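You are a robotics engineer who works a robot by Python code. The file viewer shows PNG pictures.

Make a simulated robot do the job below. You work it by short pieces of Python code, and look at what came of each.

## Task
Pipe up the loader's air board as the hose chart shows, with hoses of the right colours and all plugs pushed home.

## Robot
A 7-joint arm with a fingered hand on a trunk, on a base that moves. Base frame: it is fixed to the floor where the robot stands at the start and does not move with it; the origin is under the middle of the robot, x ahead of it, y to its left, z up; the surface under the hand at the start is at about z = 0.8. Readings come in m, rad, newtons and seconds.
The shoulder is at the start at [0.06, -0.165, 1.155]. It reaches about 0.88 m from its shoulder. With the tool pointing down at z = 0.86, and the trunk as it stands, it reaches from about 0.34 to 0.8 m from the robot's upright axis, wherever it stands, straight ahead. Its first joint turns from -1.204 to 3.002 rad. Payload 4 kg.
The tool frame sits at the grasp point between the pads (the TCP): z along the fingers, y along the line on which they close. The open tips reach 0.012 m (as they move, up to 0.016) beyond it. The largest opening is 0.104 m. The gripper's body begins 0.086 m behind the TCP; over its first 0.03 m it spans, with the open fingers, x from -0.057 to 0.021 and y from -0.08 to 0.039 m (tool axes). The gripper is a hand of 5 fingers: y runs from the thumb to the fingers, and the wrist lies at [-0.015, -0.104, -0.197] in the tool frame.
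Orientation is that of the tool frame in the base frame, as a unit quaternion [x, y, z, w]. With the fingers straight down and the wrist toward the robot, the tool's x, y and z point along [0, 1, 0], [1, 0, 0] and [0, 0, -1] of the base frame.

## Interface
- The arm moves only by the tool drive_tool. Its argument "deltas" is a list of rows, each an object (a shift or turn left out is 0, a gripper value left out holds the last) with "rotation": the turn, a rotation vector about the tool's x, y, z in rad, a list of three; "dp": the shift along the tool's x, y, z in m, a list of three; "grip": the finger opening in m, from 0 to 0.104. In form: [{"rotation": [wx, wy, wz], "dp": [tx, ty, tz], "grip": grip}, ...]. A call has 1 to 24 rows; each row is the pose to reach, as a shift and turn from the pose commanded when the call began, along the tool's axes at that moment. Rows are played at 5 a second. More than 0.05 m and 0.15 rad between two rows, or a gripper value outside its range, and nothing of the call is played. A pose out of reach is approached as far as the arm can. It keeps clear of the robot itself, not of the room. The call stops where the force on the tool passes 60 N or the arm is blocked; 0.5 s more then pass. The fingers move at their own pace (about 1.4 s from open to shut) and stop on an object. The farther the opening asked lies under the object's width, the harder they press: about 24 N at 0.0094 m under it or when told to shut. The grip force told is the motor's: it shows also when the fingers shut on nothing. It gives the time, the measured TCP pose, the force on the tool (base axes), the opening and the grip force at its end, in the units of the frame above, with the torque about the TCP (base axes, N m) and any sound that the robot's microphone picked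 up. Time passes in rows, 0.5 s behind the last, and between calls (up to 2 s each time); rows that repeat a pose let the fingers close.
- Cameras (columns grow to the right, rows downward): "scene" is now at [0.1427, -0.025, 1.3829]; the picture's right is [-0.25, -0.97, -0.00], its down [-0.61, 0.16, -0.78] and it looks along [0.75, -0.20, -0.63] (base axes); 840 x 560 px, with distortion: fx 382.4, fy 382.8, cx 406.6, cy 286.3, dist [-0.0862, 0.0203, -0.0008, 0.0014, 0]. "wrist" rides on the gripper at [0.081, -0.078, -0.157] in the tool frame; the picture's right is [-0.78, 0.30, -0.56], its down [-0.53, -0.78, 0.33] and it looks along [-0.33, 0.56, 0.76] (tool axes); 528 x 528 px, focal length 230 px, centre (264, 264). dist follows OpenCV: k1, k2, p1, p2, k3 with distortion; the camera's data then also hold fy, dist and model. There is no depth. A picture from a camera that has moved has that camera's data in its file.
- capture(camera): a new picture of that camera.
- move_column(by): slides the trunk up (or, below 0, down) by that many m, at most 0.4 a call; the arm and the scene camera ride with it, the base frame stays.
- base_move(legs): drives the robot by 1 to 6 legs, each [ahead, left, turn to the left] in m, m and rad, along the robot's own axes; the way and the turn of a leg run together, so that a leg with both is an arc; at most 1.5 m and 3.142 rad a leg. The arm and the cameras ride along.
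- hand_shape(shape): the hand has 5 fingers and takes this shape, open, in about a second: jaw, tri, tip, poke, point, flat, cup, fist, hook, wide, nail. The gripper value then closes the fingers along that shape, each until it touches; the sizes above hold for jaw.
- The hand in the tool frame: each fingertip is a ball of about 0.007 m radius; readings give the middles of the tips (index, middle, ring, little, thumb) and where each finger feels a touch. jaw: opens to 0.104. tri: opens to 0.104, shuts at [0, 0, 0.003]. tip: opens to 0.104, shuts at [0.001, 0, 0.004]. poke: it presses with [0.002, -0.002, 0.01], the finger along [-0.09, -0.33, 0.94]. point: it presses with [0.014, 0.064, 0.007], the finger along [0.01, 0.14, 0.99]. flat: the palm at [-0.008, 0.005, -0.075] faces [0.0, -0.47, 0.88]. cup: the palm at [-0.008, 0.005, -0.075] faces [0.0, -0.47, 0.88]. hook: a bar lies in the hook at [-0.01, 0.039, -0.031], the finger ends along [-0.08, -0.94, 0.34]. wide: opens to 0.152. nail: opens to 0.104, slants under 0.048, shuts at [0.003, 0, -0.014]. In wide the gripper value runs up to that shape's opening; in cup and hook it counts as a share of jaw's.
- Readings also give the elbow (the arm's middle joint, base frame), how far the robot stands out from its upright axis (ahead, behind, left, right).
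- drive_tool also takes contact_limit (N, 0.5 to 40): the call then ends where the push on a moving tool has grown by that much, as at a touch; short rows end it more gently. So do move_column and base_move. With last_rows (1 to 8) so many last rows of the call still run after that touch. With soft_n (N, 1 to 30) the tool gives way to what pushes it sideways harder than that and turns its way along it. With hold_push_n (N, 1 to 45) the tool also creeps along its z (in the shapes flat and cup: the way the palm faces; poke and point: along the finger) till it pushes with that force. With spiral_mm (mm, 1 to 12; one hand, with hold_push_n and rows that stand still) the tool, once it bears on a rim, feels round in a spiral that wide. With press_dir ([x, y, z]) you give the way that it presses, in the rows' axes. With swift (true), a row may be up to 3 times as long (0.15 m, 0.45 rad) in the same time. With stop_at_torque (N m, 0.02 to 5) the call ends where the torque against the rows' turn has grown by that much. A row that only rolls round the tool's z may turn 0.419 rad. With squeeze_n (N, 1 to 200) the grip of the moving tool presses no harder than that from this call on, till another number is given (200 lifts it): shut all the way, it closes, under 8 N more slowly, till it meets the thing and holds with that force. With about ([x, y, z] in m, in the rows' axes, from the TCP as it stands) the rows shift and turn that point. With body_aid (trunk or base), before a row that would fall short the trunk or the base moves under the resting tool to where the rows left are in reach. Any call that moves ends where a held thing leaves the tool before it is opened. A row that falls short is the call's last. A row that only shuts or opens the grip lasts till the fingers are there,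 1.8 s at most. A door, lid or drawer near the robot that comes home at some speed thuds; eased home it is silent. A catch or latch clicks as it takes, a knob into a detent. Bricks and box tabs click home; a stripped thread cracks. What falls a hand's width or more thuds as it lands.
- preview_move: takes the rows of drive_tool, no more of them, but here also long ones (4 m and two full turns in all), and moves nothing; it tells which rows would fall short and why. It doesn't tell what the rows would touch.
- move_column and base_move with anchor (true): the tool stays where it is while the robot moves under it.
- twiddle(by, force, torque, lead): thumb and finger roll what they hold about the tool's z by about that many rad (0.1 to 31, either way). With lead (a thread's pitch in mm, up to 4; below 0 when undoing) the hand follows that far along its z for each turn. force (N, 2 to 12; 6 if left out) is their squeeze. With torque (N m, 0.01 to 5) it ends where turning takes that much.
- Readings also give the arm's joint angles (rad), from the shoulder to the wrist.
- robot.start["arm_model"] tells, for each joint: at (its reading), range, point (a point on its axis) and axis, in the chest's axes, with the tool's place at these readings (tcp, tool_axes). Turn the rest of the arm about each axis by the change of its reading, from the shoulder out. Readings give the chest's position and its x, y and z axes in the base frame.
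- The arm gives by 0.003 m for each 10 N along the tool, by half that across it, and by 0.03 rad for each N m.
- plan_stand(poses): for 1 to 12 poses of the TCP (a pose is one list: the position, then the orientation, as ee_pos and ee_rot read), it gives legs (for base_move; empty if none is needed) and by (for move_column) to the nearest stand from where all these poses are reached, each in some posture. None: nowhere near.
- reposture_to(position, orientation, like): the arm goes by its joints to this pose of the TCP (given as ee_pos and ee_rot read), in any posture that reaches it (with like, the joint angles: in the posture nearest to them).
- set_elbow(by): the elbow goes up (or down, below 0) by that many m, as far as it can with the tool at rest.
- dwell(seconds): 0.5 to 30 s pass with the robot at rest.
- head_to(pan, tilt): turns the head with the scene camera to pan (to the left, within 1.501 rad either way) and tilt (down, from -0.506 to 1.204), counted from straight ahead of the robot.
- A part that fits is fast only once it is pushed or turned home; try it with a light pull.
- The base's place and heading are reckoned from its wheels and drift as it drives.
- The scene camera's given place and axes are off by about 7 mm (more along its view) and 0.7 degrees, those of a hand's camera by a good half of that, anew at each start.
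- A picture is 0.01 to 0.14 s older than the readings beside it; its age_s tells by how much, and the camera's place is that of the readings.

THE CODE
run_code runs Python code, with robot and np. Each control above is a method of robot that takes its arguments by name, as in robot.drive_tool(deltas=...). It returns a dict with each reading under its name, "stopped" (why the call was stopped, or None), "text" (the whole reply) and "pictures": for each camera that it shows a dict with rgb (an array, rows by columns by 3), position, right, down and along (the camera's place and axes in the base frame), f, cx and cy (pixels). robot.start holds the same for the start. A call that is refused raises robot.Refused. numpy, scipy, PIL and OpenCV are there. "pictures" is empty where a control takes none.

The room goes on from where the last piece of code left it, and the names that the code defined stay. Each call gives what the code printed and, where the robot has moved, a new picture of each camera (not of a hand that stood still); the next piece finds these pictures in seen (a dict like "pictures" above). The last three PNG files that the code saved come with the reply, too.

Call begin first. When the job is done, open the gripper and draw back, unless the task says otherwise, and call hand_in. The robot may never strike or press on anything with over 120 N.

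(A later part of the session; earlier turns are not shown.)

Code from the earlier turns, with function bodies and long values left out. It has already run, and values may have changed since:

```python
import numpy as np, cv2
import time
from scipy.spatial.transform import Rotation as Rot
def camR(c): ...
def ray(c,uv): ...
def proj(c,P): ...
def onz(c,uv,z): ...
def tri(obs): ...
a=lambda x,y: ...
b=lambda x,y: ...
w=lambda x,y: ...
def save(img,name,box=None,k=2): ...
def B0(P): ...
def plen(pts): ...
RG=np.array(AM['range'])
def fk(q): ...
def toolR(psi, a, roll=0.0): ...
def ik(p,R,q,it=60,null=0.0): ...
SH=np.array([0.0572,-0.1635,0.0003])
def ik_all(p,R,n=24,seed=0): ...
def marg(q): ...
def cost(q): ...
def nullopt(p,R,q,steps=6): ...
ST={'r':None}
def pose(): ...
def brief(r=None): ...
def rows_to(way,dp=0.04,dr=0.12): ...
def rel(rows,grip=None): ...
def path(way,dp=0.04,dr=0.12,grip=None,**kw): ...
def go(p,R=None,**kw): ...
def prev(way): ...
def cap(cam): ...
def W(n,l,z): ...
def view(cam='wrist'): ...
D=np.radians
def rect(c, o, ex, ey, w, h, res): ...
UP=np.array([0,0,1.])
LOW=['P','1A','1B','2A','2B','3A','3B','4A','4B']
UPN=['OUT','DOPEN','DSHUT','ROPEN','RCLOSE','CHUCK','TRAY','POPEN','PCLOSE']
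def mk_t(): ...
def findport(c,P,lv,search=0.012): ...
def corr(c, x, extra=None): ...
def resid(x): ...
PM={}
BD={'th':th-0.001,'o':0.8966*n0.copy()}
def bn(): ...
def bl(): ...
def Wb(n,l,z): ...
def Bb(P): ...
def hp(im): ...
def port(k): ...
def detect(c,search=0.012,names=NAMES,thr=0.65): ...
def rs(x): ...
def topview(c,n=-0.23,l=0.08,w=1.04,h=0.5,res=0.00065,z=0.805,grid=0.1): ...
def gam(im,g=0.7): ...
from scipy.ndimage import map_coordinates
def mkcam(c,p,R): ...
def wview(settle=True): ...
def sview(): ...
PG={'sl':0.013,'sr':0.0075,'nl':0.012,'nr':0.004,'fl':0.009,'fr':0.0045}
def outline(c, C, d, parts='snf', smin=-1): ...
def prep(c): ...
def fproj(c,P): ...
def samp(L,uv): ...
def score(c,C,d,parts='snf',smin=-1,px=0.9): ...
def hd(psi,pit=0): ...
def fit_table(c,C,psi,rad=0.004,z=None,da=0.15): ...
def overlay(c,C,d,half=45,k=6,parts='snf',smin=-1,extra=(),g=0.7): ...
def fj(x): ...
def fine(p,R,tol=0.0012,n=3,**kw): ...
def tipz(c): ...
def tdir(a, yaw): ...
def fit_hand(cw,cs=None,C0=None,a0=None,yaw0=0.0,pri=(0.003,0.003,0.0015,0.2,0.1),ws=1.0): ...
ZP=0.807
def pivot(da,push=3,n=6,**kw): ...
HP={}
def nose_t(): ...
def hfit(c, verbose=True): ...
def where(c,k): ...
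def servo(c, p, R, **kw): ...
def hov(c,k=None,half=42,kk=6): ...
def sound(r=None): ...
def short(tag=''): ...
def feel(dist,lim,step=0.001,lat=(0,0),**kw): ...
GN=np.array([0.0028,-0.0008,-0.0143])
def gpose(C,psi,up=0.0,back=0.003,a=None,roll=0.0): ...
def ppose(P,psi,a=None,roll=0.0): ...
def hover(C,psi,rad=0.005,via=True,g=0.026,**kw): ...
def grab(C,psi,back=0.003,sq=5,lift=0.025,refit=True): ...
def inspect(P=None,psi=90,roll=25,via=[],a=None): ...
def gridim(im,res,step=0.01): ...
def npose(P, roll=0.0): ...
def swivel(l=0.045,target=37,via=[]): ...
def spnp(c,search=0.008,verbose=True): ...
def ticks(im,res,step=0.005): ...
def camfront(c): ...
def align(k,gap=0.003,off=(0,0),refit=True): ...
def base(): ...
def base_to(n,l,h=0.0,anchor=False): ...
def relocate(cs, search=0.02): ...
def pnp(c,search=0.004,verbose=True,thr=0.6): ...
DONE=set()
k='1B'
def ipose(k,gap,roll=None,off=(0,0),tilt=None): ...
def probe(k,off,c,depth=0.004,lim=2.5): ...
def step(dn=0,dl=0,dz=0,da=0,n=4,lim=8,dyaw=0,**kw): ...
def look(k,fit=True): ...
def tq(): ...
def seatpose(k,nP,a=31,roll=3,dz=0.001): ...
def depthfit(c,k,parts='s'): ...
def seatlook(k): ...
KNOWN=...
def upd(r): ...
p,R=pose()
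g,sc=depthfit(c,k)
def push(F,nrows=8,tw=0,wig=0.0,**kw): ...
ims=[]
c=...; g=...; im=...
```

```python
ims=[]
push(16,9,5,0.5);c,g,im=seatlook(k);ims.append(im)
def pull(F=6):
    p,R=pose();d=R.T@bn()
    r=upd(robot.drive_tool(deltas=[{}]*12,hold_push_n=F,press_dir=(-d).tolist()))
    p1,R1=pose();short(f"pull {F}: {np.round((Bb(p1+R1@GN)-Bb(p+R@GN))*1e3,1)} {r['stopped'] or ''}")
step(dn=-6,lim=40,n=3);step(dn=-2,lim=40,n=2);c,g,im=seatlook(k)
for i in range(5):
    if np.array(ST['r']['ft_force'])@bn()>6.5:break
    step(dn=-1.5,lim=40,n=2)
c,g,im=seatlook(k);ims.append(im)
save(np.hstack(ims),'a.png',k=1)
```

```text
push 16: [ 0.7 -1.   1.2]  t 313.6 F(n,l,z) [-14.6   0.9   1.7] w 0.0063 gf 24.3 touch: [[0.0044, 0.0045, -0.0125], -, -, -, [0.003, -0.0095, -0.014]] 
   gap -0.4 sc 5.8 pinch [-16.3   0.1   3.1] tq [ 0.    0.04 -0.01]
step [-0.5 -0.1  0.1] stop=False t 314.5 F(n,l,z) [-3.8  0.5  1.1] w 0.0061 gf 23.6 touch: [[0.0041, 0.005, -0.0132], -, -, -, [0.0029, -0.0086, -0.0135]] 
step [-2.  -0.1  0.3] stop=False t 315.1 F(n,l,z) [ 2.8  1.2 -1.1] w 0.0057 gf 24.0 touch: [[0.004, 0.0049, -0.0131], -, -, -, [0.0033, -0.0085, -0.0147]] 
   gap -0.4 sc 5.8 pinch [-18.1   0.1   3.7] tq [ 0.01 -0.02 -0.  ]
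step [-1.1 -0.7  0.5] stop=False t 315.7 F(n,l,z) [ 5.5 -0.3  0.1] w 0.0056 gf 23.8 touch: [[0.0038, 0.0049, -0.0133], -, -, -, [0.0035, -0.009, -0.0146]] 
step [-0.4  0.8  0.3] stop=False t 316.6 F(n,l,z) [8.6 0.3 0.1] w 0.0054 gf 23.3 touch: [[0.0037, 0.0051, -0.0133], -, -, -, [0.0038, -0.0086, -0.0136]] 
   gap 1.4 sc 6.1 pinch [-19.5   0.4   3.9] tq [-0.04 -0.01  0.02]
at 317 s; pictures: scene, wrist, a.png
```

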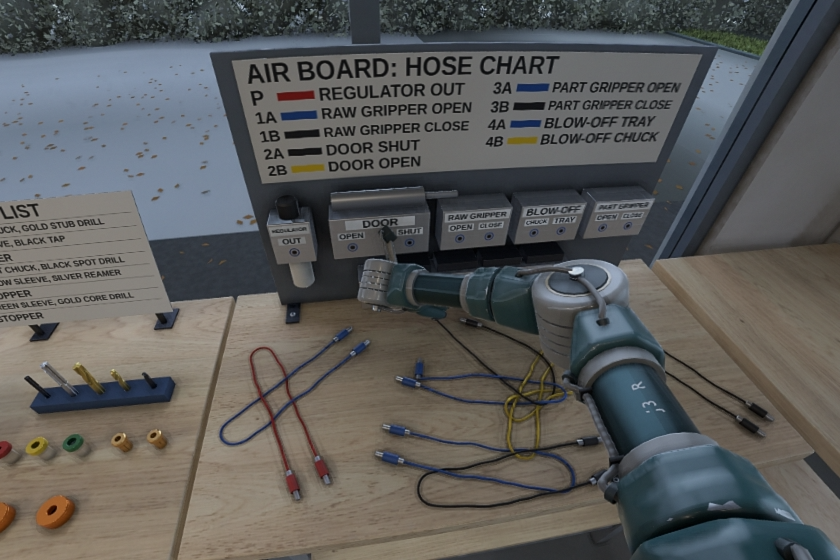

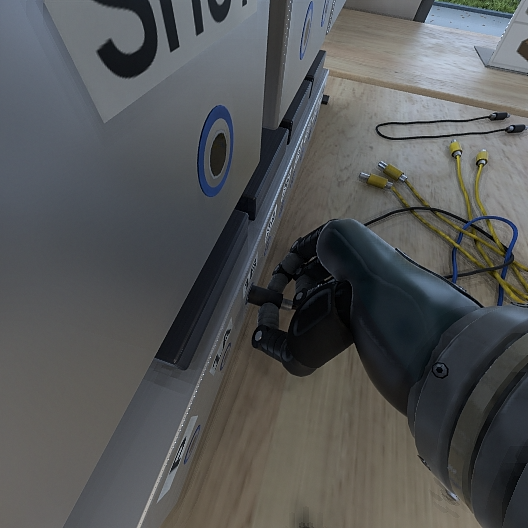

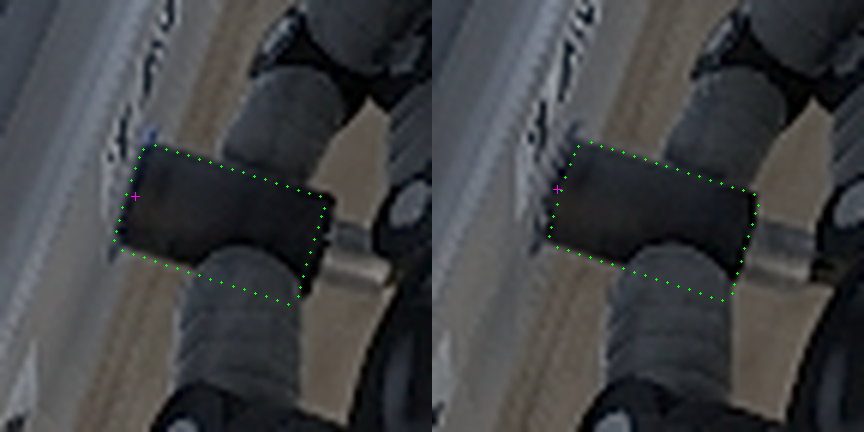

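```python
def Fn(): return np.array(ST['r']['ft_force'])@bn()
def release(k):
    for i in range(3):
        f=Fn()
        if abs(f)<3:break
        step(dn=f*0.42,lim=40,n=2)
    upd(robot.drive_tool(deltas=[{'grip':0.019}]));p,R=pose()
    upd(robot.drive_tool(deltas=rel(rows_to([(p+0.012*UP-0.002*bn(),R),(p+0.03*UP-0.02*bn(),R)],0.008),0.019)));short('released')
def check(k,im=True):
    a=31
    go(*ppose(port(k)+0.035*UP-0.075*bn()-0.02*bl(),BD['th']+D(20),D(a)),dp=0.02,grip=0.026)
    c=pnp(wview());g,sc=depthfit(c,k,'sf');print('CHECK',k,'gap',round(g*1e3,1),'sc',round(sc,1))
    return overlay(c,port(k)-(g+PG['sl'])*bn(),bn(),36,7,'s',extra=[port(k)])
step(dn=5,lim=40,n=3);push(15,9,4,0.4);release(k);DONE.add(k)
save(check(k),'a.png',k=1)
```

```text
step [ 0.3 -0.7 -0.8] stop=False t 317.5 F(n,l,z) [-0.6  1.3 -0.2] w 0.0055 gf 24.1 touch: [[0.0039, 0.0053, -0.0131], -, -, -, [0.0031, -0.0088, -0.0129]] 
push 15: [2.4 0.8 0.1]  t 319.5 F(n,l,z) [-14.5   0.5   1.1] w 0.0064 gf 23.8 touch: [[0.0038, 0.0044, -0.0128], -, -, -, [0.0019, -0.0099, -0.0132]] 
step [-0.9  0.5 -0.3] stop=False t 320.2 F(n,l,z) [-6.   1.6  1.8] w 0.0064 gf 24.2 touch: [[0.0046, 0.0044, -0.0128], -, -, -, [0.003, -0.0082, -0.0138]] 
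step [-1.4 -1.4  0.4] stop=False t 321.4 F(n,l,z) [ 2.4  3.4 -0.1] w 0.0062 gf 24.1 touch: [[0.0043, 0.0056, -0.0131], -, -, -, [0.004, -0.0089, -0.0127]] 
released t 325.4 F(n,l,z) [0.8 0.8 0. ] w 0.0189 gf 0.1  
pnp 8 dx mm [-1.5  0.  -0.2] rms 0.07
CHECK 1B gap 1.0 sc 6.8
at 327 s; pictures: scene, wrist, a.png
```

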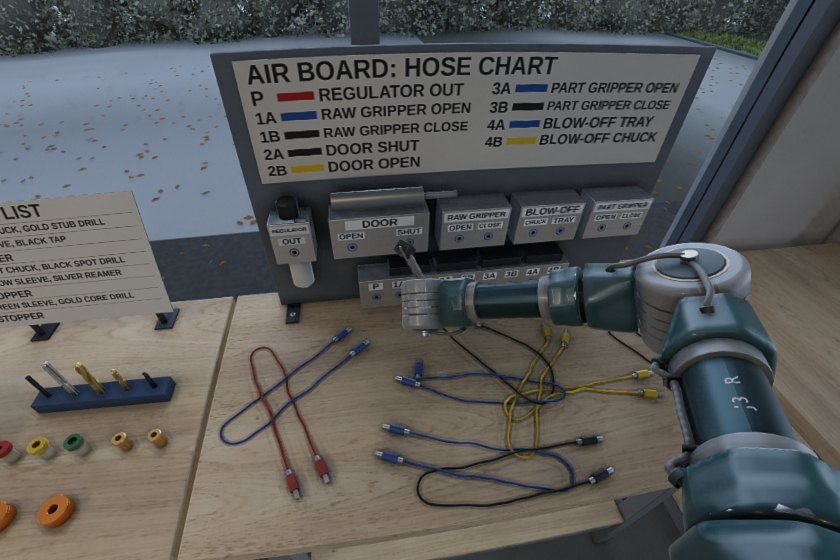

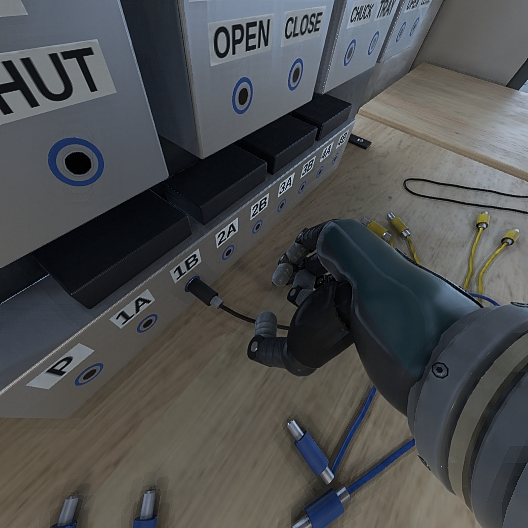

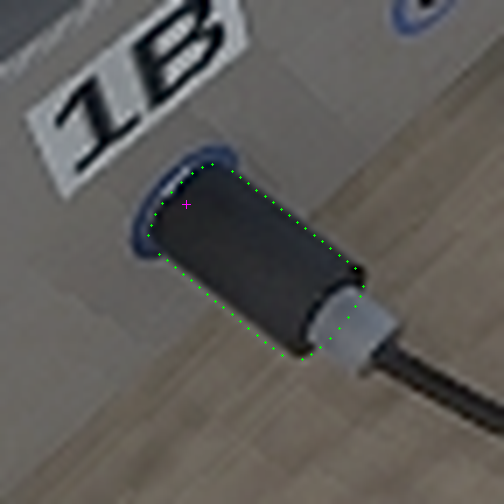

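```python
def tochest(p,R,b,zc):
    h=BD['th']+b[2];Rz=Rot.from_rotvec([0,0,h]).as_matrix();o=Wb(b[0],b[1],zc)+Rz@np.array([0.004,0,0])
    return Rz.T@(p-o),Rz.T@R
SEEDS=[np.array(q) for q in([1.4,0.4,-1.9,1.3,-2.3,1.4,-0.3],[1.3,0.6,-2.0,1.2,-1.5,1.6,0.8],[1.7,0.8,-2.0,1.8,-1.7,0.8,-1.8],[0.9,0.6,-1.2,1.0,-1.2,1.6,2.0])]
def qcost(q):
    m=np.minimum(q-RG[:,0],RG[:,1]-q);m[3]=min(q[3]-0.35,m[3])
    return np.sum(1/(np.maximum(m,0)+0.05)**2)+(30 if abs(q[5])<0.3 else 0)
def solve(p,R,b,zc):
    pc,Rc=tochest(p,R,b,zc)
    if np.linalg.norm(pc+Rc@np.array([-0.015,-0.104,-0.197])-SH)>0.655:return None
    best=None
    for s_ in SEEDS:
        q,e=ik(pc,Rc,s_,it=25)
        if e<1e-3 and q[5]>0 and q[2]<0:
            q=nullopt(pc,Rc,q,6)
            if best is None or qcost(q)<qcost(best):best=q
            break
    return best
def plan(poses,ls=None,hs=(0,),zs=(1.1,1.2,1.3),top=4):
    out=[];b0=base()
    if ls is None:
        lm=np.mean([Bb(p)[1] for p,R in poses]);ls=np.unique(np.round(np.clip(lm+np.array([-0.1,0,0.1,0.2,0.3,0.4]),-0.1,0.9),2))
    for l in ls:
      for h in hs:
        for zc in zs:
            b=np.array([-0.735 if abs(h)<16 else -0.76,l,D(h)]);qs=[]
            for p,R in poses:
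                q=solve(p,R,b,zc)
                if q is None:break
                qs.append(q)
            else: out.append((max(qcost(q) for q in qs),b,zc,qs))
    out.sort(key=lambda t:t[0])
    for c_,b,zc,qs in out[:top]:print(round(c_,1),np.round(b[:2],2),round(np.degrees(b[2])),zc,[np.round(q,1).tolist() for q in qs])
    return out
def inpose(k): return seatpose(k,-0.018,a=31 if k in LOW else 22)
def trunk(z,anchor=False):
    dz=z-ST['r']['chest position'][2]
    if abs(dz)>0.015: upd(robot.move_column(by=float(dz),**({'anchor':True} if anchor else {})))
def park():
    b=base();p,R=pose()
    if p[2]<0.95: go(p+np.array([0,0,0.96-p[2]])-0.03*bn(),R)
    return go(*ppose(Wb(-0.17,b[1]-0.12,1.12),BD['th']+b[2]+D(30),D(29)))
def lookall(name='a.png',pan=None):
    cs=spnp(sview(),verbose=False);save(gam(topview(cs)),name,k=1);return cs
park();cs=lookall()
t0=time.time()
o=plan([gpose(Wb(-0.1,0.32,ZP),BD['th']-D(52)),inpose('1A')],hs=(-20,0,20));print(time.time()-t0)
o=plan([gpose(Wb(-0.335,0.395,ZP),BD['th']-D(160)),inpose('P')],hs=(-20,0,20))
```

```text
11.8 [-0.76  0.67] 20 1.2 [[1.3, 0.8, -2.0, 0.9, -1.9, 1.6, 0.0], [1.2, 1.2, -1.7, 1.0, -2.3, 0.9, -0.7]]
13.9 [-0.76  0.57] 20 1.2 [[1.3, 0.7, -2.0, 0.9, -1.8, 1.7, 0.2], [1.3, 1.1, -1.8, 1.2, -2.4, 1.1, -0.5]]
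16.0 [-0.76  0.67] 20 1.1 [[1.6, 0.9, -2.1, 1.1, -1.8, 1.7, 0.0], [1.4, 1.3, -1.6, 1.2, -2.3, 1.1, -0.9]]
17.4 [-0.74  0.67] 0 1.1 [[1.6, 0.5, -2.1, 0.9, -1.8, 1.7, 0.0], [1.5, 0.8, -1.8, 1.1, -2.3, 1.1, -0.8]]
0.31843018531799316
7.9 [-0.76  0.73] 20 1.2 [[1.0, 1.3, -1.7, 1.2, -0.9, 1.6, 1.3], [1.2, 1.2, -1.7, 1.0, -2.3, 0.9, -0.7]]
8.3 [-0.76  0.63] 20 1.2 [[1.0, 1.3, -1.6, 1.4, -0.9, 1.4, 1.6], [1.3, 1.1, -1.8, 1.2, -2.4, 1.1, -0.5]]
8.3 [-0.76  0.63] 20 1.1 [[1.2, 1.4, -1.6, 1.6, -0.9, 1.6, 1.8], [1.5, 1.2, -1.8, 1.3, -2.3, 1.3, -0.7]]
8.7 [-0.76  0.53] 20 1.1 [[1.2, 1.3, -1.6, 1.7, -0.9, 1.5, 2.0], [1.6, 1.1, -1.9, 1.4, -2.3, 1.4, -0.5]]
at 329 s; pictures: scene, wrist, a.png
```

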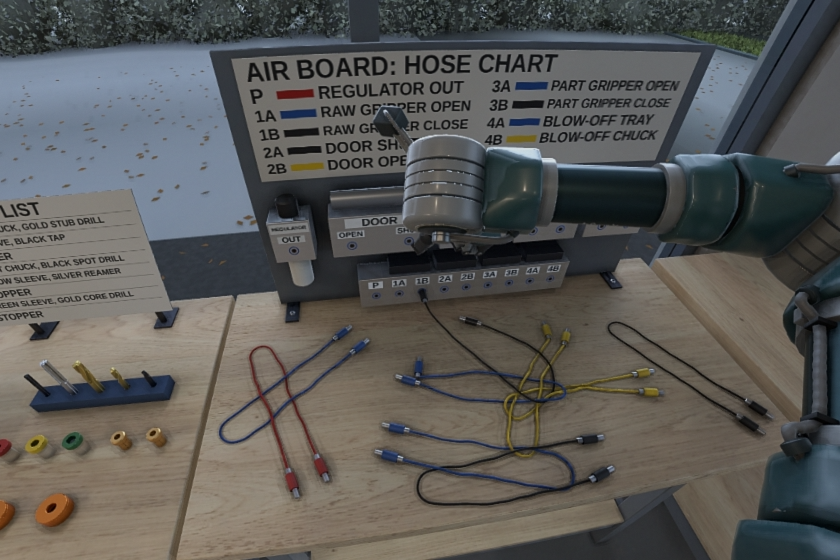

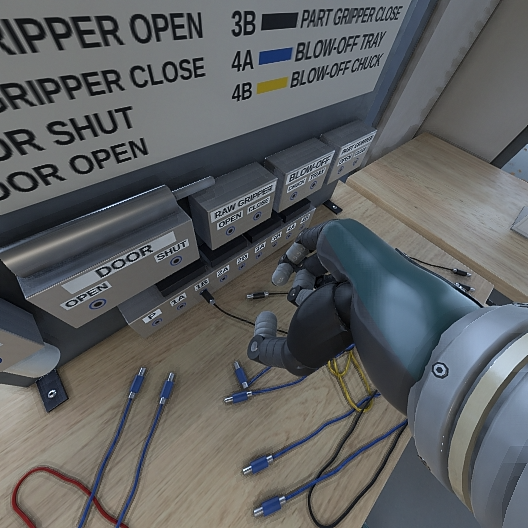

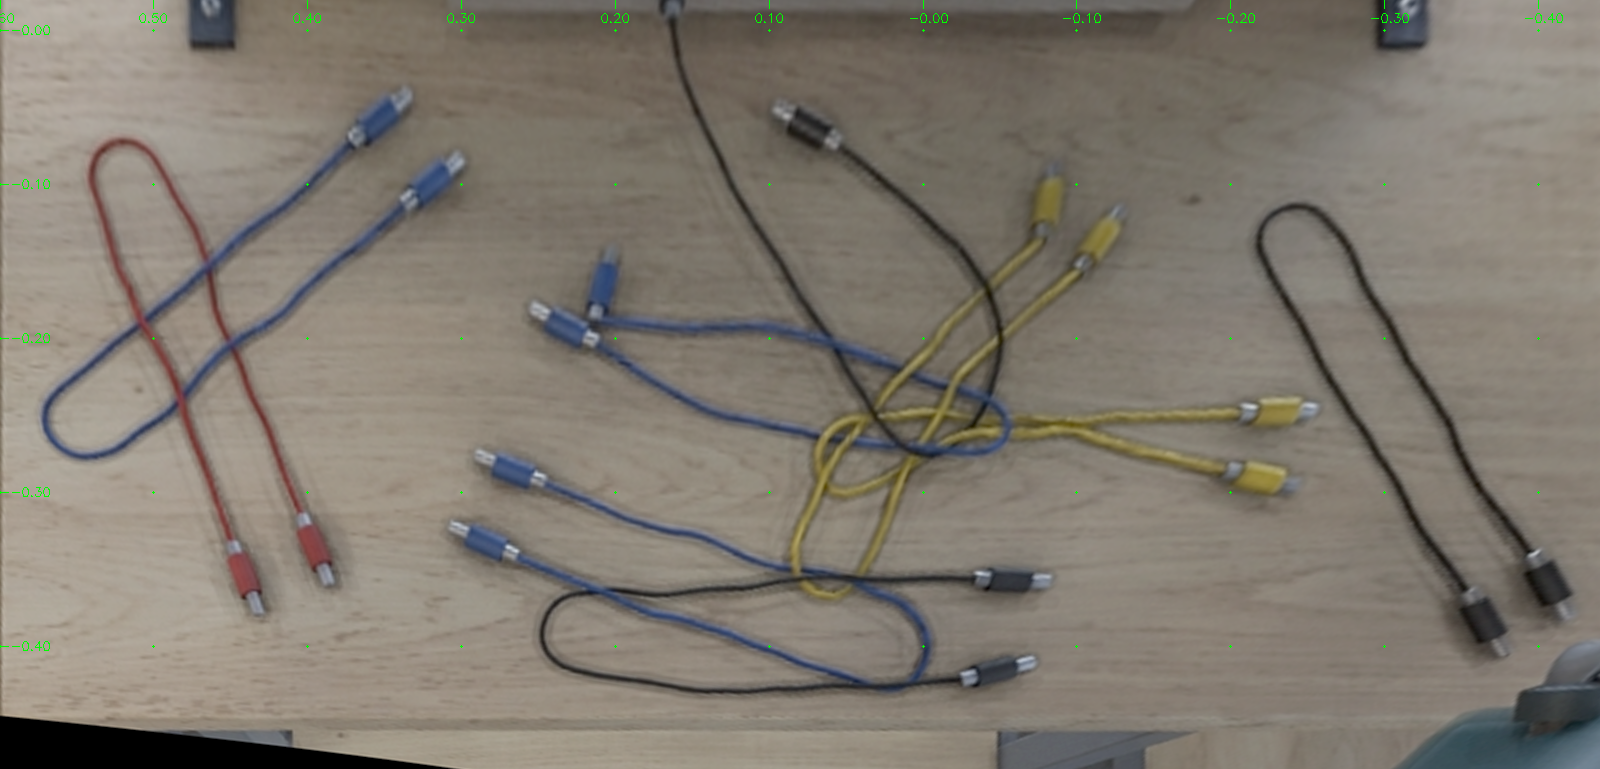

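```python
def restand(n,l,h,zc):
    b=base()
    if abs(h)>16 or abs(b[2])>D(16):
        # turn only with room from the bench
        if b[0]>-0.755: base_to(-0.765,b[1],b[2])
        base_to(min(n,-0.76),l,D(h))
        if n>-0.755: base_to(n,l,D(h))
    else: base_to(n,l,D(h))
    trunk(zc)
    b=base();upd(robot.head_to(pan=float(np.clip(np.arctan2(0.1-b[1],0.65)-b[2],-1.2,1.2))*0.7,tilt=0.75))
    c=wview();cs=sview();relocate([c,cs])
restand(-0.76,0.62,20,1.2);print(base())
C,psi=Wb(-0.098,0.319,ZP),BD['th']-D(52)
way=[ppose(Wb(-0.16,0.33,0.95),BD['th']-D(20)),gpose(C,psi,0.07),gpose(C,psi,0.0),ppose(Wb(-0.1,0.25,0.87),BD['th']-D(15)),inpose('1A')]
print(prev(way))
```

```text
base [-0.7654  0.3145  0.006 ] None
base [-0.7618  0.6242  0.347 ] None
relocate 16 [-0.4 -0.5 -8. ] rms 0.41
relocate 14 [-0.3  0.1 -0.2] rms 0.37
[-0.7655  0.6185  0.3551]
every row is in reach
fingertips at the last pose, as now bent (base frame): [[0.899, -0.036, 0.848], [0.88, -0.006, 0.872], [0.863, 0.002, 0.872], [0.851, 0.006, 0.871], [0.911, 0.004, 0.852]]
at 336 s; pictures: scene, wrist
```

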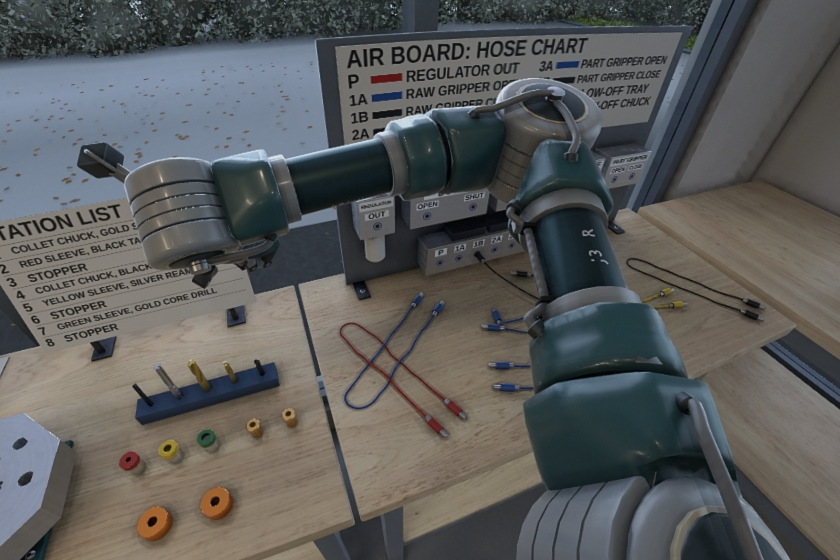

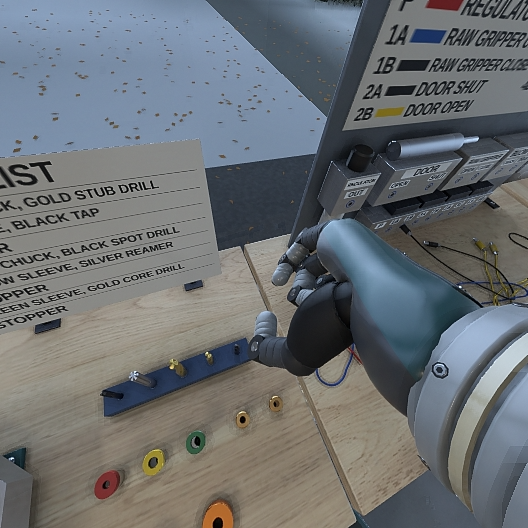

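```python
def grab(C,psi,back=0.005,sq=5,lift=0.025,refit=True):
    go(*gpose(C,psi,0.011,back),dp=0.01,contact_limit=5);c=wview()
    if refit: C,psi,sc=fit_table(c,C,psi,rad=0.002,da=0.07);print('fit',Bb(C),round(np.degrees(psi-BD['th']),1),round(sc,1))
    else: sc=9
    im=overlay(c,C,hd(psi),42,5)
    if sc<4.0: print('poor fit');return False,im
    p,R=gpose(C,psi,0.008,back);go(p,R,dp=0.002)
    p,R=gpose(C,psi,-0.002,back)
    r=upd(robot.drive_tool(deltas=rel(rows_to([(p,R)],0.0015)),contact_limit=2.5))
    dn=(R.T@-UP).tolist()
    upd(robot.drive_tool(deltas=[{}]*5,hold_push_n=3,press_dir=dn));short('down')
    zt=(pose()[0]+pose()[1]@GN)[2]
    if zt>0.8115: print('tips too high',zt);return False,im
    upd(robot.drive_tool(deltas=[{'grip':0.0}]*7,hold_push_n=3,press_dir=dn,squeeze_n=sq))
    p,R=pose();a=D(21)
    HP.clear();HP.update(C=GN+0.0034*np.array([-np.sin(a),0,np.cos(a)])+back*tdir(a,0),a=a,yaw=D(-2),d=tdir(a,D(-2)),roll=0.0)
    ok=go(p+lift*UP,R,dp=0.007)
    upd(robot.drive_tool(deltas=[{'grip':0.0}]*2,squeeze_n=12));short(f'lift (tips z {zt:.4f})')
    c=wview(False);hfit(c)
    return ok and ST['r']['gripper_width']>0.005,np.hstack([im,hov(c,kk=5)])
def hov(c,k=None,half=42,kk=5):
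    ex=[port(k)] if k else []
    return overlay(c,c['p']+c['R']@HP['C'],c['R']@HP['d'],half,kk,'sn',extra=ex)
def nosepos(c,k): return Bb(c['p']+c['R']@nose_t())-PM[k]
def approach(k,roll=3,off=(0,0),via=[]):
    HP.update(tilt=D(27) if k in LOW else 0,roll=D(roll),ymin=D(-4) if k in LOW else -1)
    if not path(via+[ipose(k,0.03)],dp=0.025,dr=0.1):return None,[]
    c=pnp(wview());hfit(c);where(c,k);ims=[]
    servo(c,*ipose(k,0.016,off=off),dp=0.008,dr=0.04,contact_limit=4)
    c=pnp(wview());hfit(c);where(c,k);ims.append(hov(c,k))
    for i in range(3):
        if not servo(c,*ipose(k,0.0045,off=off),dp=0.005,dr=0.03,contact_limit=4):return None,ims
        c=pnp(wview(),verbose=False);hfit(c,verbose=False);e=where(c,k)
        if np.hypot(e[1]-off[0],e[2]-off[1])<0.0007:break
    print('cam front',round(camfront(c),4));return c,ims
def mouth(k,c,F=4,wig=0.8):
    e=nosepos(c,k);feel(-e[0]+0.001,2.5,squeeze_n=24)
    c=pnp(wview(False),verbose=False);hfit(c,verbose=False);e=where(c,k)
    if e[0]<0.0008:
        push(F,9,0,wig);c=pnp(wview(False),verbose=False);hfit(c);e=where(c,k)
    return c,e
b=base();go(*ppose(Wb(-0.2,0.42,1.1),BD['th']+D(10)));go(*way[0])
c=wview();relocate([c])
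C,psi=Wb(-0.098,0.319,ZP),BD['th']-D(52)
h=hover(C,psi);ok,im0=grab(h[0],h[1]);ims=[im0];k='1A'
if ok:
    c,i2=approach(k,via=[ppose(Wb(-0.1,0.26,0.86),BD['th']-D(15),D(27))]);ims+=i2
    if c is not None:
        c,e=mouth(k,c);ims.append(hov(c,k))
save(np.hstack(ims),'a.png',k=1)
```

```text
relocate 8 [-1.6  1.4  3.6] rms 0.24
relocate 8 [0.  0.  0.1] rms 0.23
fit [-0.0971  0.3218  0.807 ] -50.1 7.3
fit [-0.0991  0.3221  0.807 ] -50.3 7.0
down t 349.0 F(n,l,z) [-0.1  0.1  2.2] w 0.0265 gf 0.0 touch: [-, -, -, -, [-0.0015, -0.0224, -0.0067]] 
lift (tips z 0.8084) t 353.0 F(n,l,z) [-0.1 -0.3  0.1] w 0.0086 gf 5.1 touch: [[0.0041, 0.0061, -0.0125], -, -, -, [0.003, -0.0087, -0.0144]] 
hand: C [ 6.9 -0.  -9.1] yaw -1.6 sc 7.0
pnp 4 dx mm [-0.6  0.  -0.5] rms 0.03
hand: C [ 6.9 -0.3 -9.1] yaw -2.2 sc 6.9
nose vs 1A: n,l,z mm [-32.1   0.8  -1.7] yaw 0.3 pitch 6.3
pnp: no ports
hand: C [ 6.9 -0.3 -9.1] yaw -2.1 sc 7.2
nose vs 1A: n,l,z mm [-15.3  -0.7   1.5] yaw -0.2 pitch 6.1
nose vs 1A: n,l,z mm [-3.9  0.4  0. ] yaw -0.5 pitch 6.0
cam front -0.0154
feel moved [3.2 0.4 0.6] stop=False t 361.1 F(n,l,z) [-1.1 -0.1 -1.3] w 0.0078 gf 10.3 touch: [[0.0041, 0.0057, -0.0133], -, -, -, [0.0028, -0.0086, -0.0152]] 
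nose vs 1A: n,l,z mm [-0.6  1.6  0.5] yaw 1.9 pitch 6.3
push 4: [ 0.8  0.7 -0.3]  t 363.1 F(n,l,z) [-4.1  0.   0.1] w 0.0065 gf 23.8 touch: [[0.0037, 0.006, -0.012], -, -, -, [0.0026, -0.0079, -0.0139]] 
hand: C [ 6.   0.1 -9.4] yaw -4.5 sc 6.7
nose vs 1A: n,l,z mm [-0.6  2.1 -0.2] yaw 2.0 pitch 5.7
at 363 s; pictures: scene, wrist, a.png
```

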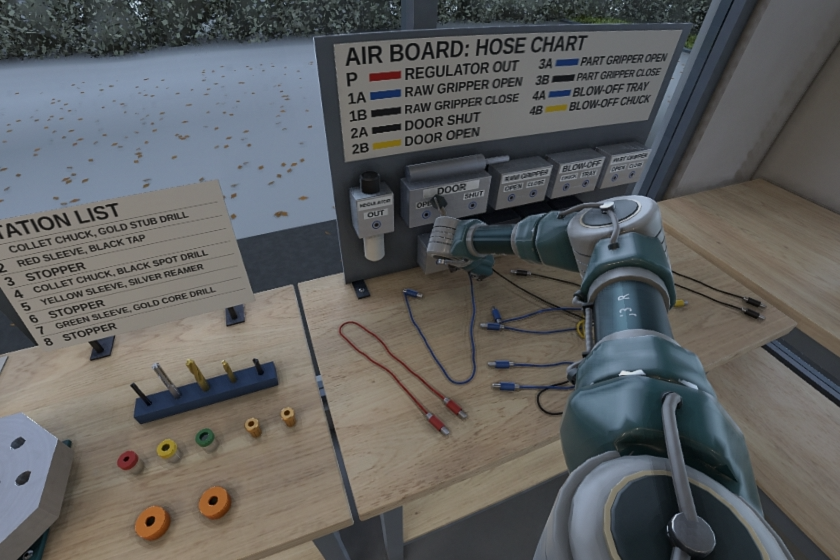

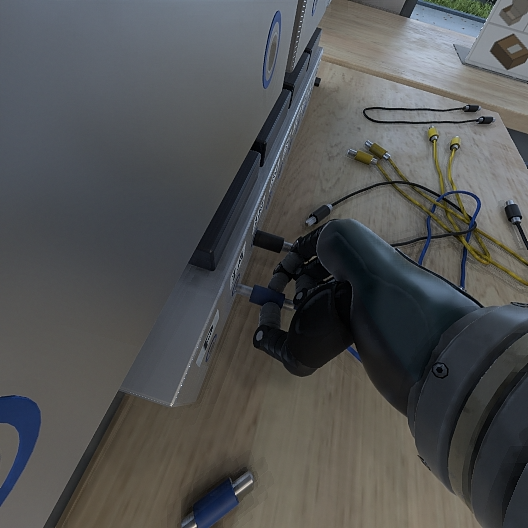

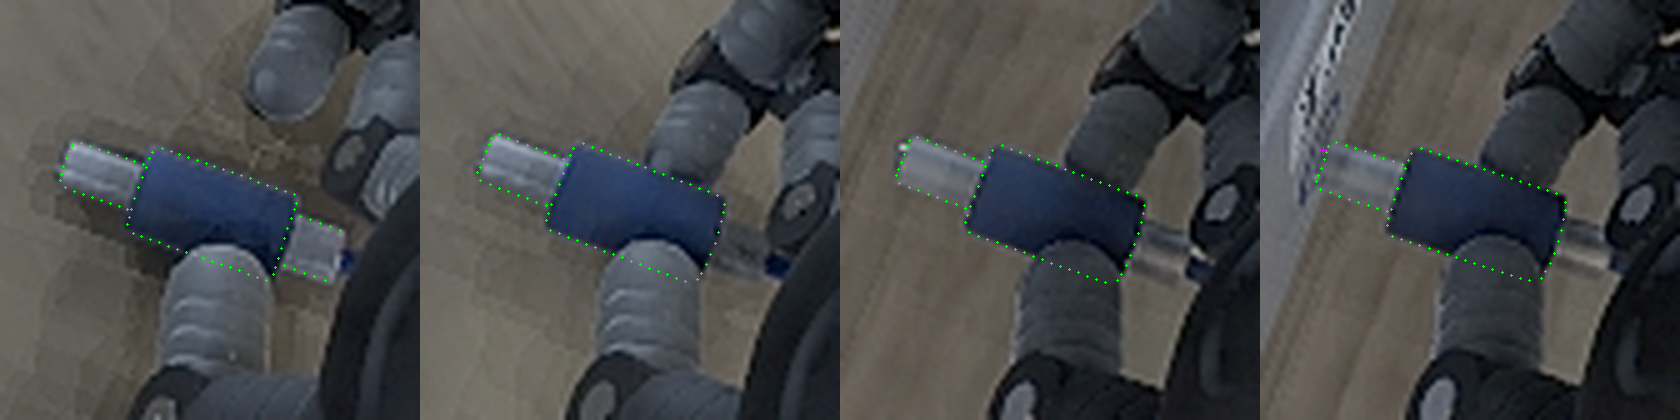

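```python
def ringfix(c,k,verbose=True,rl=0.004,rn=0.0025):
    # shift the pose so that the blue rings near k match the picture (works at grazing angles)
    v=c['position']-port(k)
    if -(v@bn())/np.linalg.norm(v)<0.045:
        if verbose:print('ring: not visible')
        return c
    im=c['rgb'].astype(np.float32);Bm=(im[...,2]-0.5*(im[...,0]+im[...,1]))/(im.sum(2)/3+15)
    row=LOW if k in LOW else UPN;i=row.index(k)
    an=np.radians(np.r_[np.arange(-50,51,10),np.arange(130,231,10)]);pts=[];wt=[];sg=[]
    for j in(i-1,i,i+1):
        if not 0<=j<9 or row[j] in DONE:continue
        if abs(PM[row[j]][1]-PM[k][1])>0.07:continue
        for r_,s_ in((0.008,1.0),(0.0055,-0.4),(0.0108,-0.6)):
            pts.append(port(row[j])+r_*(np.cos(an)[:,None]*bl()+np.sin(an)[:,None]*UP));wt.append(np.full(len(an),s_*(1.0 if j==i else 0.5)))
    pts=np.vstack(pts);wt=np.concatenate(wt);best=(-9,0,0)
    for dl in np.arange(-rl,rl+1e-6,0.0002):
        for dn in np.arange(-rn,rn+1e-6,0.00025):
            uv=fproj(c,pts+dl*bl()+dn*bn());val=np.clip(map_coordinates(Bm,[uv[:,1],uv[:,0]],order=1,mode='nearest'),-0.1,0.35)
            s_=val@wt/wt[wt>0].sum()
            if s_>best[0]:best=(s_,dl,dn)
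    if verbose:print('ring score',round(best[0],3),'dl,dn',round(best[1]*1e3,1),round(best[2]*1e3,1))
    if best[0]<0.04:return c
    return mkcam(c,c['p']-best[1]*bl()-best[2]*bn(),c['R'])
def hov(c,k=None,half=42,kk=5):
    ex=[port(k)+s_*0.008*bl() for s_ in(-1,0,1)] if k else []
    return overlay(c,c['p']+c['R']@HP['C'],c['R']@HP['d'],half,kk,'sn',extra=ex)
c=ringfix(c,k);where(c,k);ims=[hov(c,k,36,8)]
p,R=pose()
r=upd(robot.drive_tool(deltas=[{}]*4,hold_push_n=9,press_dir=(R.T@bn()).tolist(),spiral_mm=3));short(str(r['stopped']))
c=ringfix(pnp(wview(False),verbose=False),k);hfit(c);where(c,k);ims.append(hov(c,k,36,8))
save(np.hstack(ims),'a.png',k=1)
```

```text
ring score 0.12 dl,dn -0.2 0.7
nose vs 1A: n,l,z mm [-1.4  2.3 -0.2] yaw 2.0 pitch 5.7
   >> 369.1 the tool went since the first touch: [0.0084, -0.004, 0.0019]
stopped in row 4: it sank and bears again, or is held from two sides; the commanded pose is now the measured one t 369.1 F(n,l,z) [-4.2  0.3 -0.2] w 0.0073 gf 23.9 touch: [[0.0032, 0.0051, -0.0132], -, -, -, [0.0037, -0.0075, -0.0141]] 
ring score 0.058 dl,dn -1.2 0.5
hand: C [ 5.6  0.2 -9.6] yaw -4.1 sc 6.1
nose vs 1A: n,l,z mm [7.5 1.3 3.1] yaw 1.7 pitch 5.9
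at 369 s; pictures: scene, wrist, a.png
```

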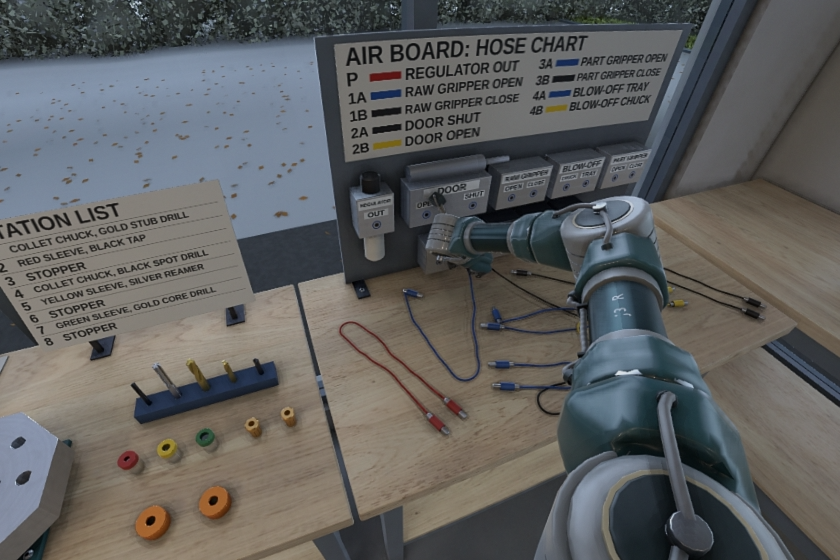

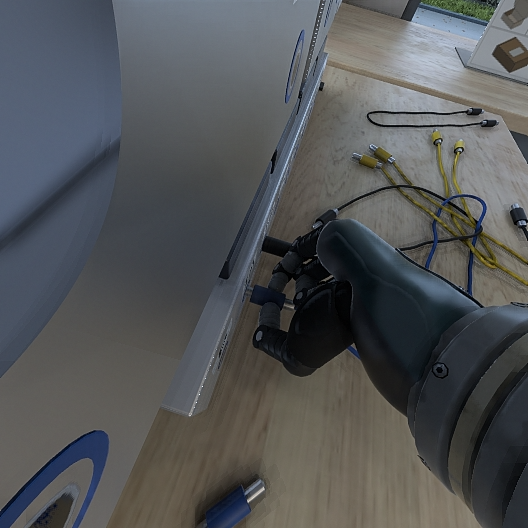

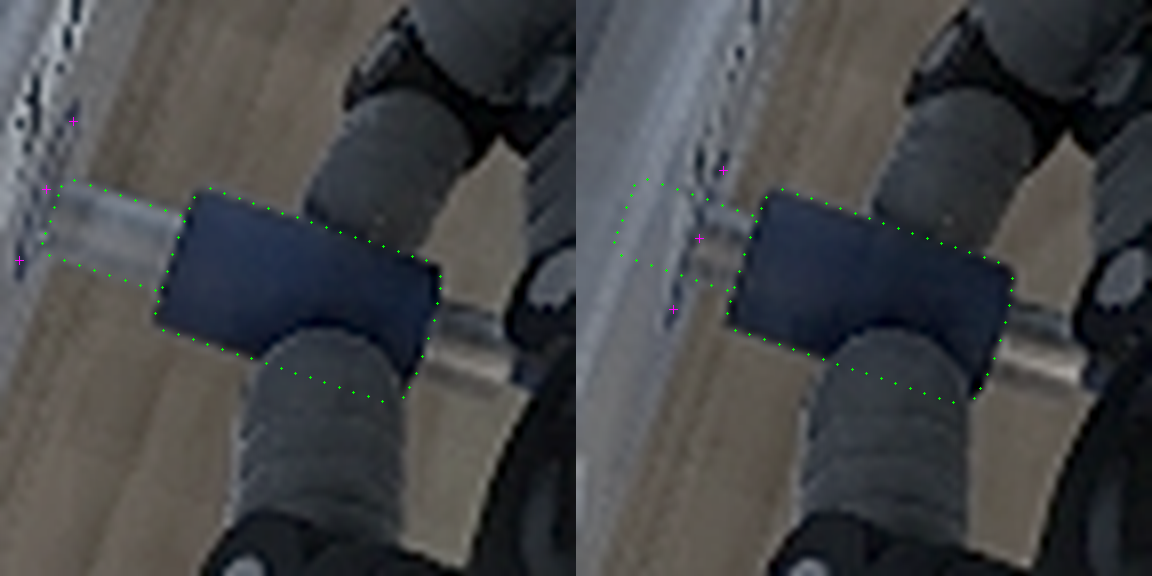

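```python
def seatlook(k):
    c=pnp(wview(False),verbose=False);g,sc=depthfit(c,k);print('   gap',round(g*1e3,1),'sc',round(sc,1),'pinch',np.round((Bb(c['p']+c['R']@GN)-PM[k])*1e3,1),'tq',tq(),'cam',round(camfront(c),4))
    return c,g,overlay(c,port(k)-(g+PG['sl'])*bn(),bn(),36,5,'s',extra=[port(k)])
def tilt_now(): 
    R=pose()[1];return np.degrees(np.arctan2(R[:,2]@bn(),R[:,0]@bn()))
def short(tag=''):
    r=ST['r'];F=np.array(r.get('mean force',r['ft_force']));t=[x for x in r['text'].split('\n') if x.startswith('touch')]
    tt=''
    if t:
        parts=t[0][7:].replace(' ','');import re
        tt=''.join('x' if m.startswith('[') else '-' for m in re.findall(r'\[[^\[\]]*\]|(?<![\d\[,])-(?!\d)|(?<=[\[,])-(?=[,\]])',parts[1:-1]+','))
    print(tag,'| t',r['t'],'F',np.round([F@bn(),F@bl(),F[2]],1),'w',r['gripper_width'],'gf',r['grip_force'],tt)
def seat(k,tilt=32):
    ims=[];snap=False
    da=(tilt-tilt_now()) if tilt else 0
    c,g,im=seatlook(k)
    if abs(da)>0.5:
        e=Bb(c['p']+c['R']@GN)-PM[k]
        step(dz=float(np.clip(3.2-e[2]*1e3,-2,3)),da=da,n=5,lim=15,squeeze_n=24)
    for F in(13,15,17,18,18,19):
        push(F,9,6,0.8,squeeze_n=24);snap=any('snap' in x or 'click' in x for x in sound())
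        c,g,im=seatlook(k)
        if snap or camfront(c)>-0.003 or ST['r']['gripper_width']<0.004:break
    ims.append(im)
    if snap: push(15,9,4,0.4);c,g,im=seatlook(k)
    return snap,ims
snap,ims=seat(k)
if snap:
    release(k);DONE.add(k);ims.append(np.array(save(check(k),None,k=360/504)))
save(np.hstack([i[:360,:360] for i in ims]),'a.png',k=1)
```

```text
gap 5.0 sc 6.6 pinch [-22.2   0.7   3.2] tq [-0.02  0.    0.  ] cam -0.0018
step [ 0.4  0.3 -0.3] stop=False | t 370.6 F [-2.5  1.   0.1] w 0.0073 gf 23.3 x---x
push 13: [ 1.6 -1.4 -1.6]  | t 372.8 F [-10.6   1.5   1.2] w 0.0073 gf 24.6 x---x
   gap 4.2 sc 6.4 pinch [-20.2  -0.2   1.4] tq [-0.05  0.02  0.07] cam -0.0145
   >> 374.8 heard: snap
push 15: [3.8 0.5 0.7]  | t 374.8 F [-12.    2.5   0.5] w 0.0073 gf 23.7 x---x
   gap 0.0 sc 6.8 pinch [-16.    0.4   1.6] tq [0.   0.05 0.06] cam -0.01
push 15: [0.4 0.1 1.6]  | t 376.9 F [-15.7   3.4   1.1] w 0.0073 gf 24.0 x---x
   gap 0.2 sc 6.3 pinch [-15.6   0.9   2.9] tq [-0.    0.05  0.05] cam -0.0096
step [-2.3 -0.9 -1. ] stop=False | t 377.6 F [-4.1 -0.3  3.3] w 0.007 gf 23.9 x---x
step [-0.9  1.1  0.5] stop=False | t 378.2 F [2.  0.2 2. ] w 0.0062 gf 24.3 x---x
released | t 381.4 F [0.  0.6 0.1] w 0.0197 gf 0.0 
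pnp 8 dx mm [-1.6  1.   0.6] rms 0.08
CHECK 1A gap 1.2 sc 7.9
at 384 s; pictures: scene, wrist, a.png
```

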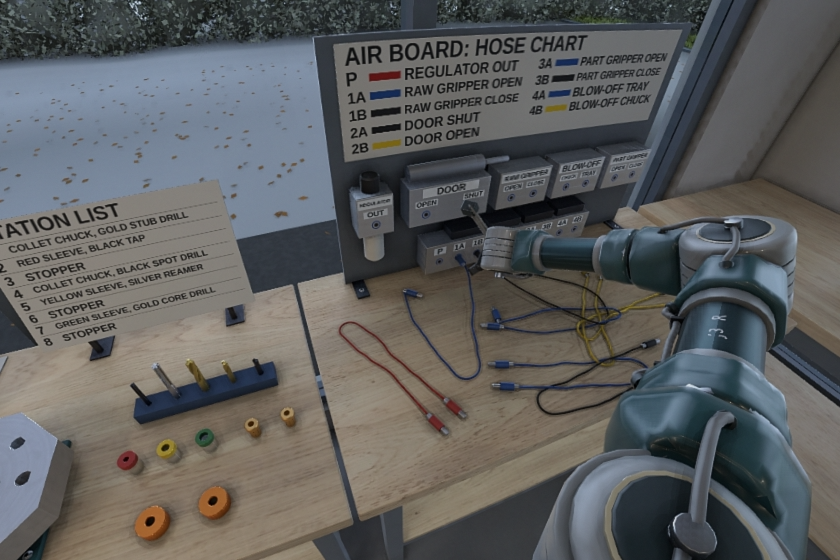

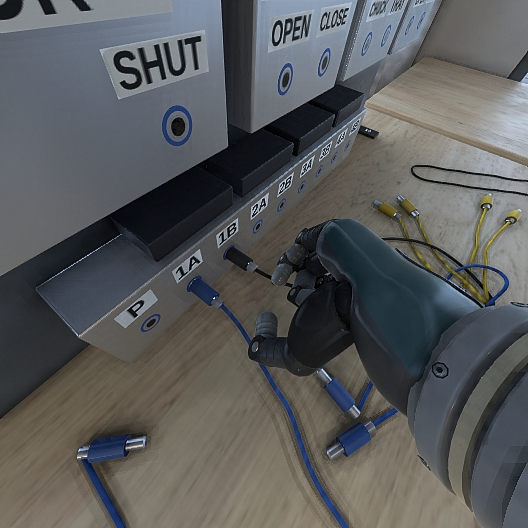

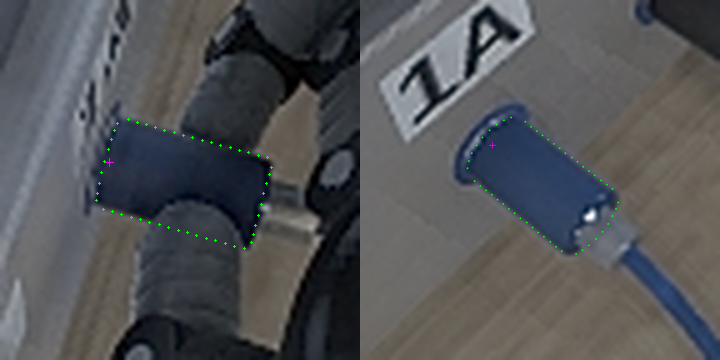

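```python
def heading():
    R=pose()[1];y=R[:,1];f=np.cross(y,-UP);return np.arctan2(f@bl(),f@bn())
HD={'cur':D(20)}
def sweep(P0,P1,h0,h1,a0=29,a1=29,r0=0,r1=0):
    n=max(1,int(np.ceil(abs(h1-h0)/40)))
    return [ppose(P0+(P1-P0)*t,BD['th']+D(h0+(h1-h0)*t),D(a0+(a1-a0)*t),D(r0+(r1-r0)*t)) for t in np.arange(1,n+1)/n]
def pinch(): p,R=pose();return p+R@GN
C,hh=Wb(-0.335,0.396,ZP),-160
w1=[ppose(Wb(-0.2,0.3,0.93),BD['th']+D(10))];w2=sweep(Wb(-0.2,0.3,0.93),C+0.09*UP,10,hh)
w3=[gpose(C,BD['th']+D(hh),0.0)];w4=sweep(C+0.06*UP,Wb(-0.17,0.33,0.87),hh,0)+[inpose('P')]
print(prev(w1+w2+w3+w4))
```

```text
every row is in reach
fingertips at the last pose, as now bent (base frame): [[0.912, 0.015, 0.846], [0.892, 0.043, 0.87], [0.875, 0.051, 0.87], [0.864, 0.056, 0.869], [0.922, 0.054, 0.849]]
at 384 s; pictures: scene, wrist
```

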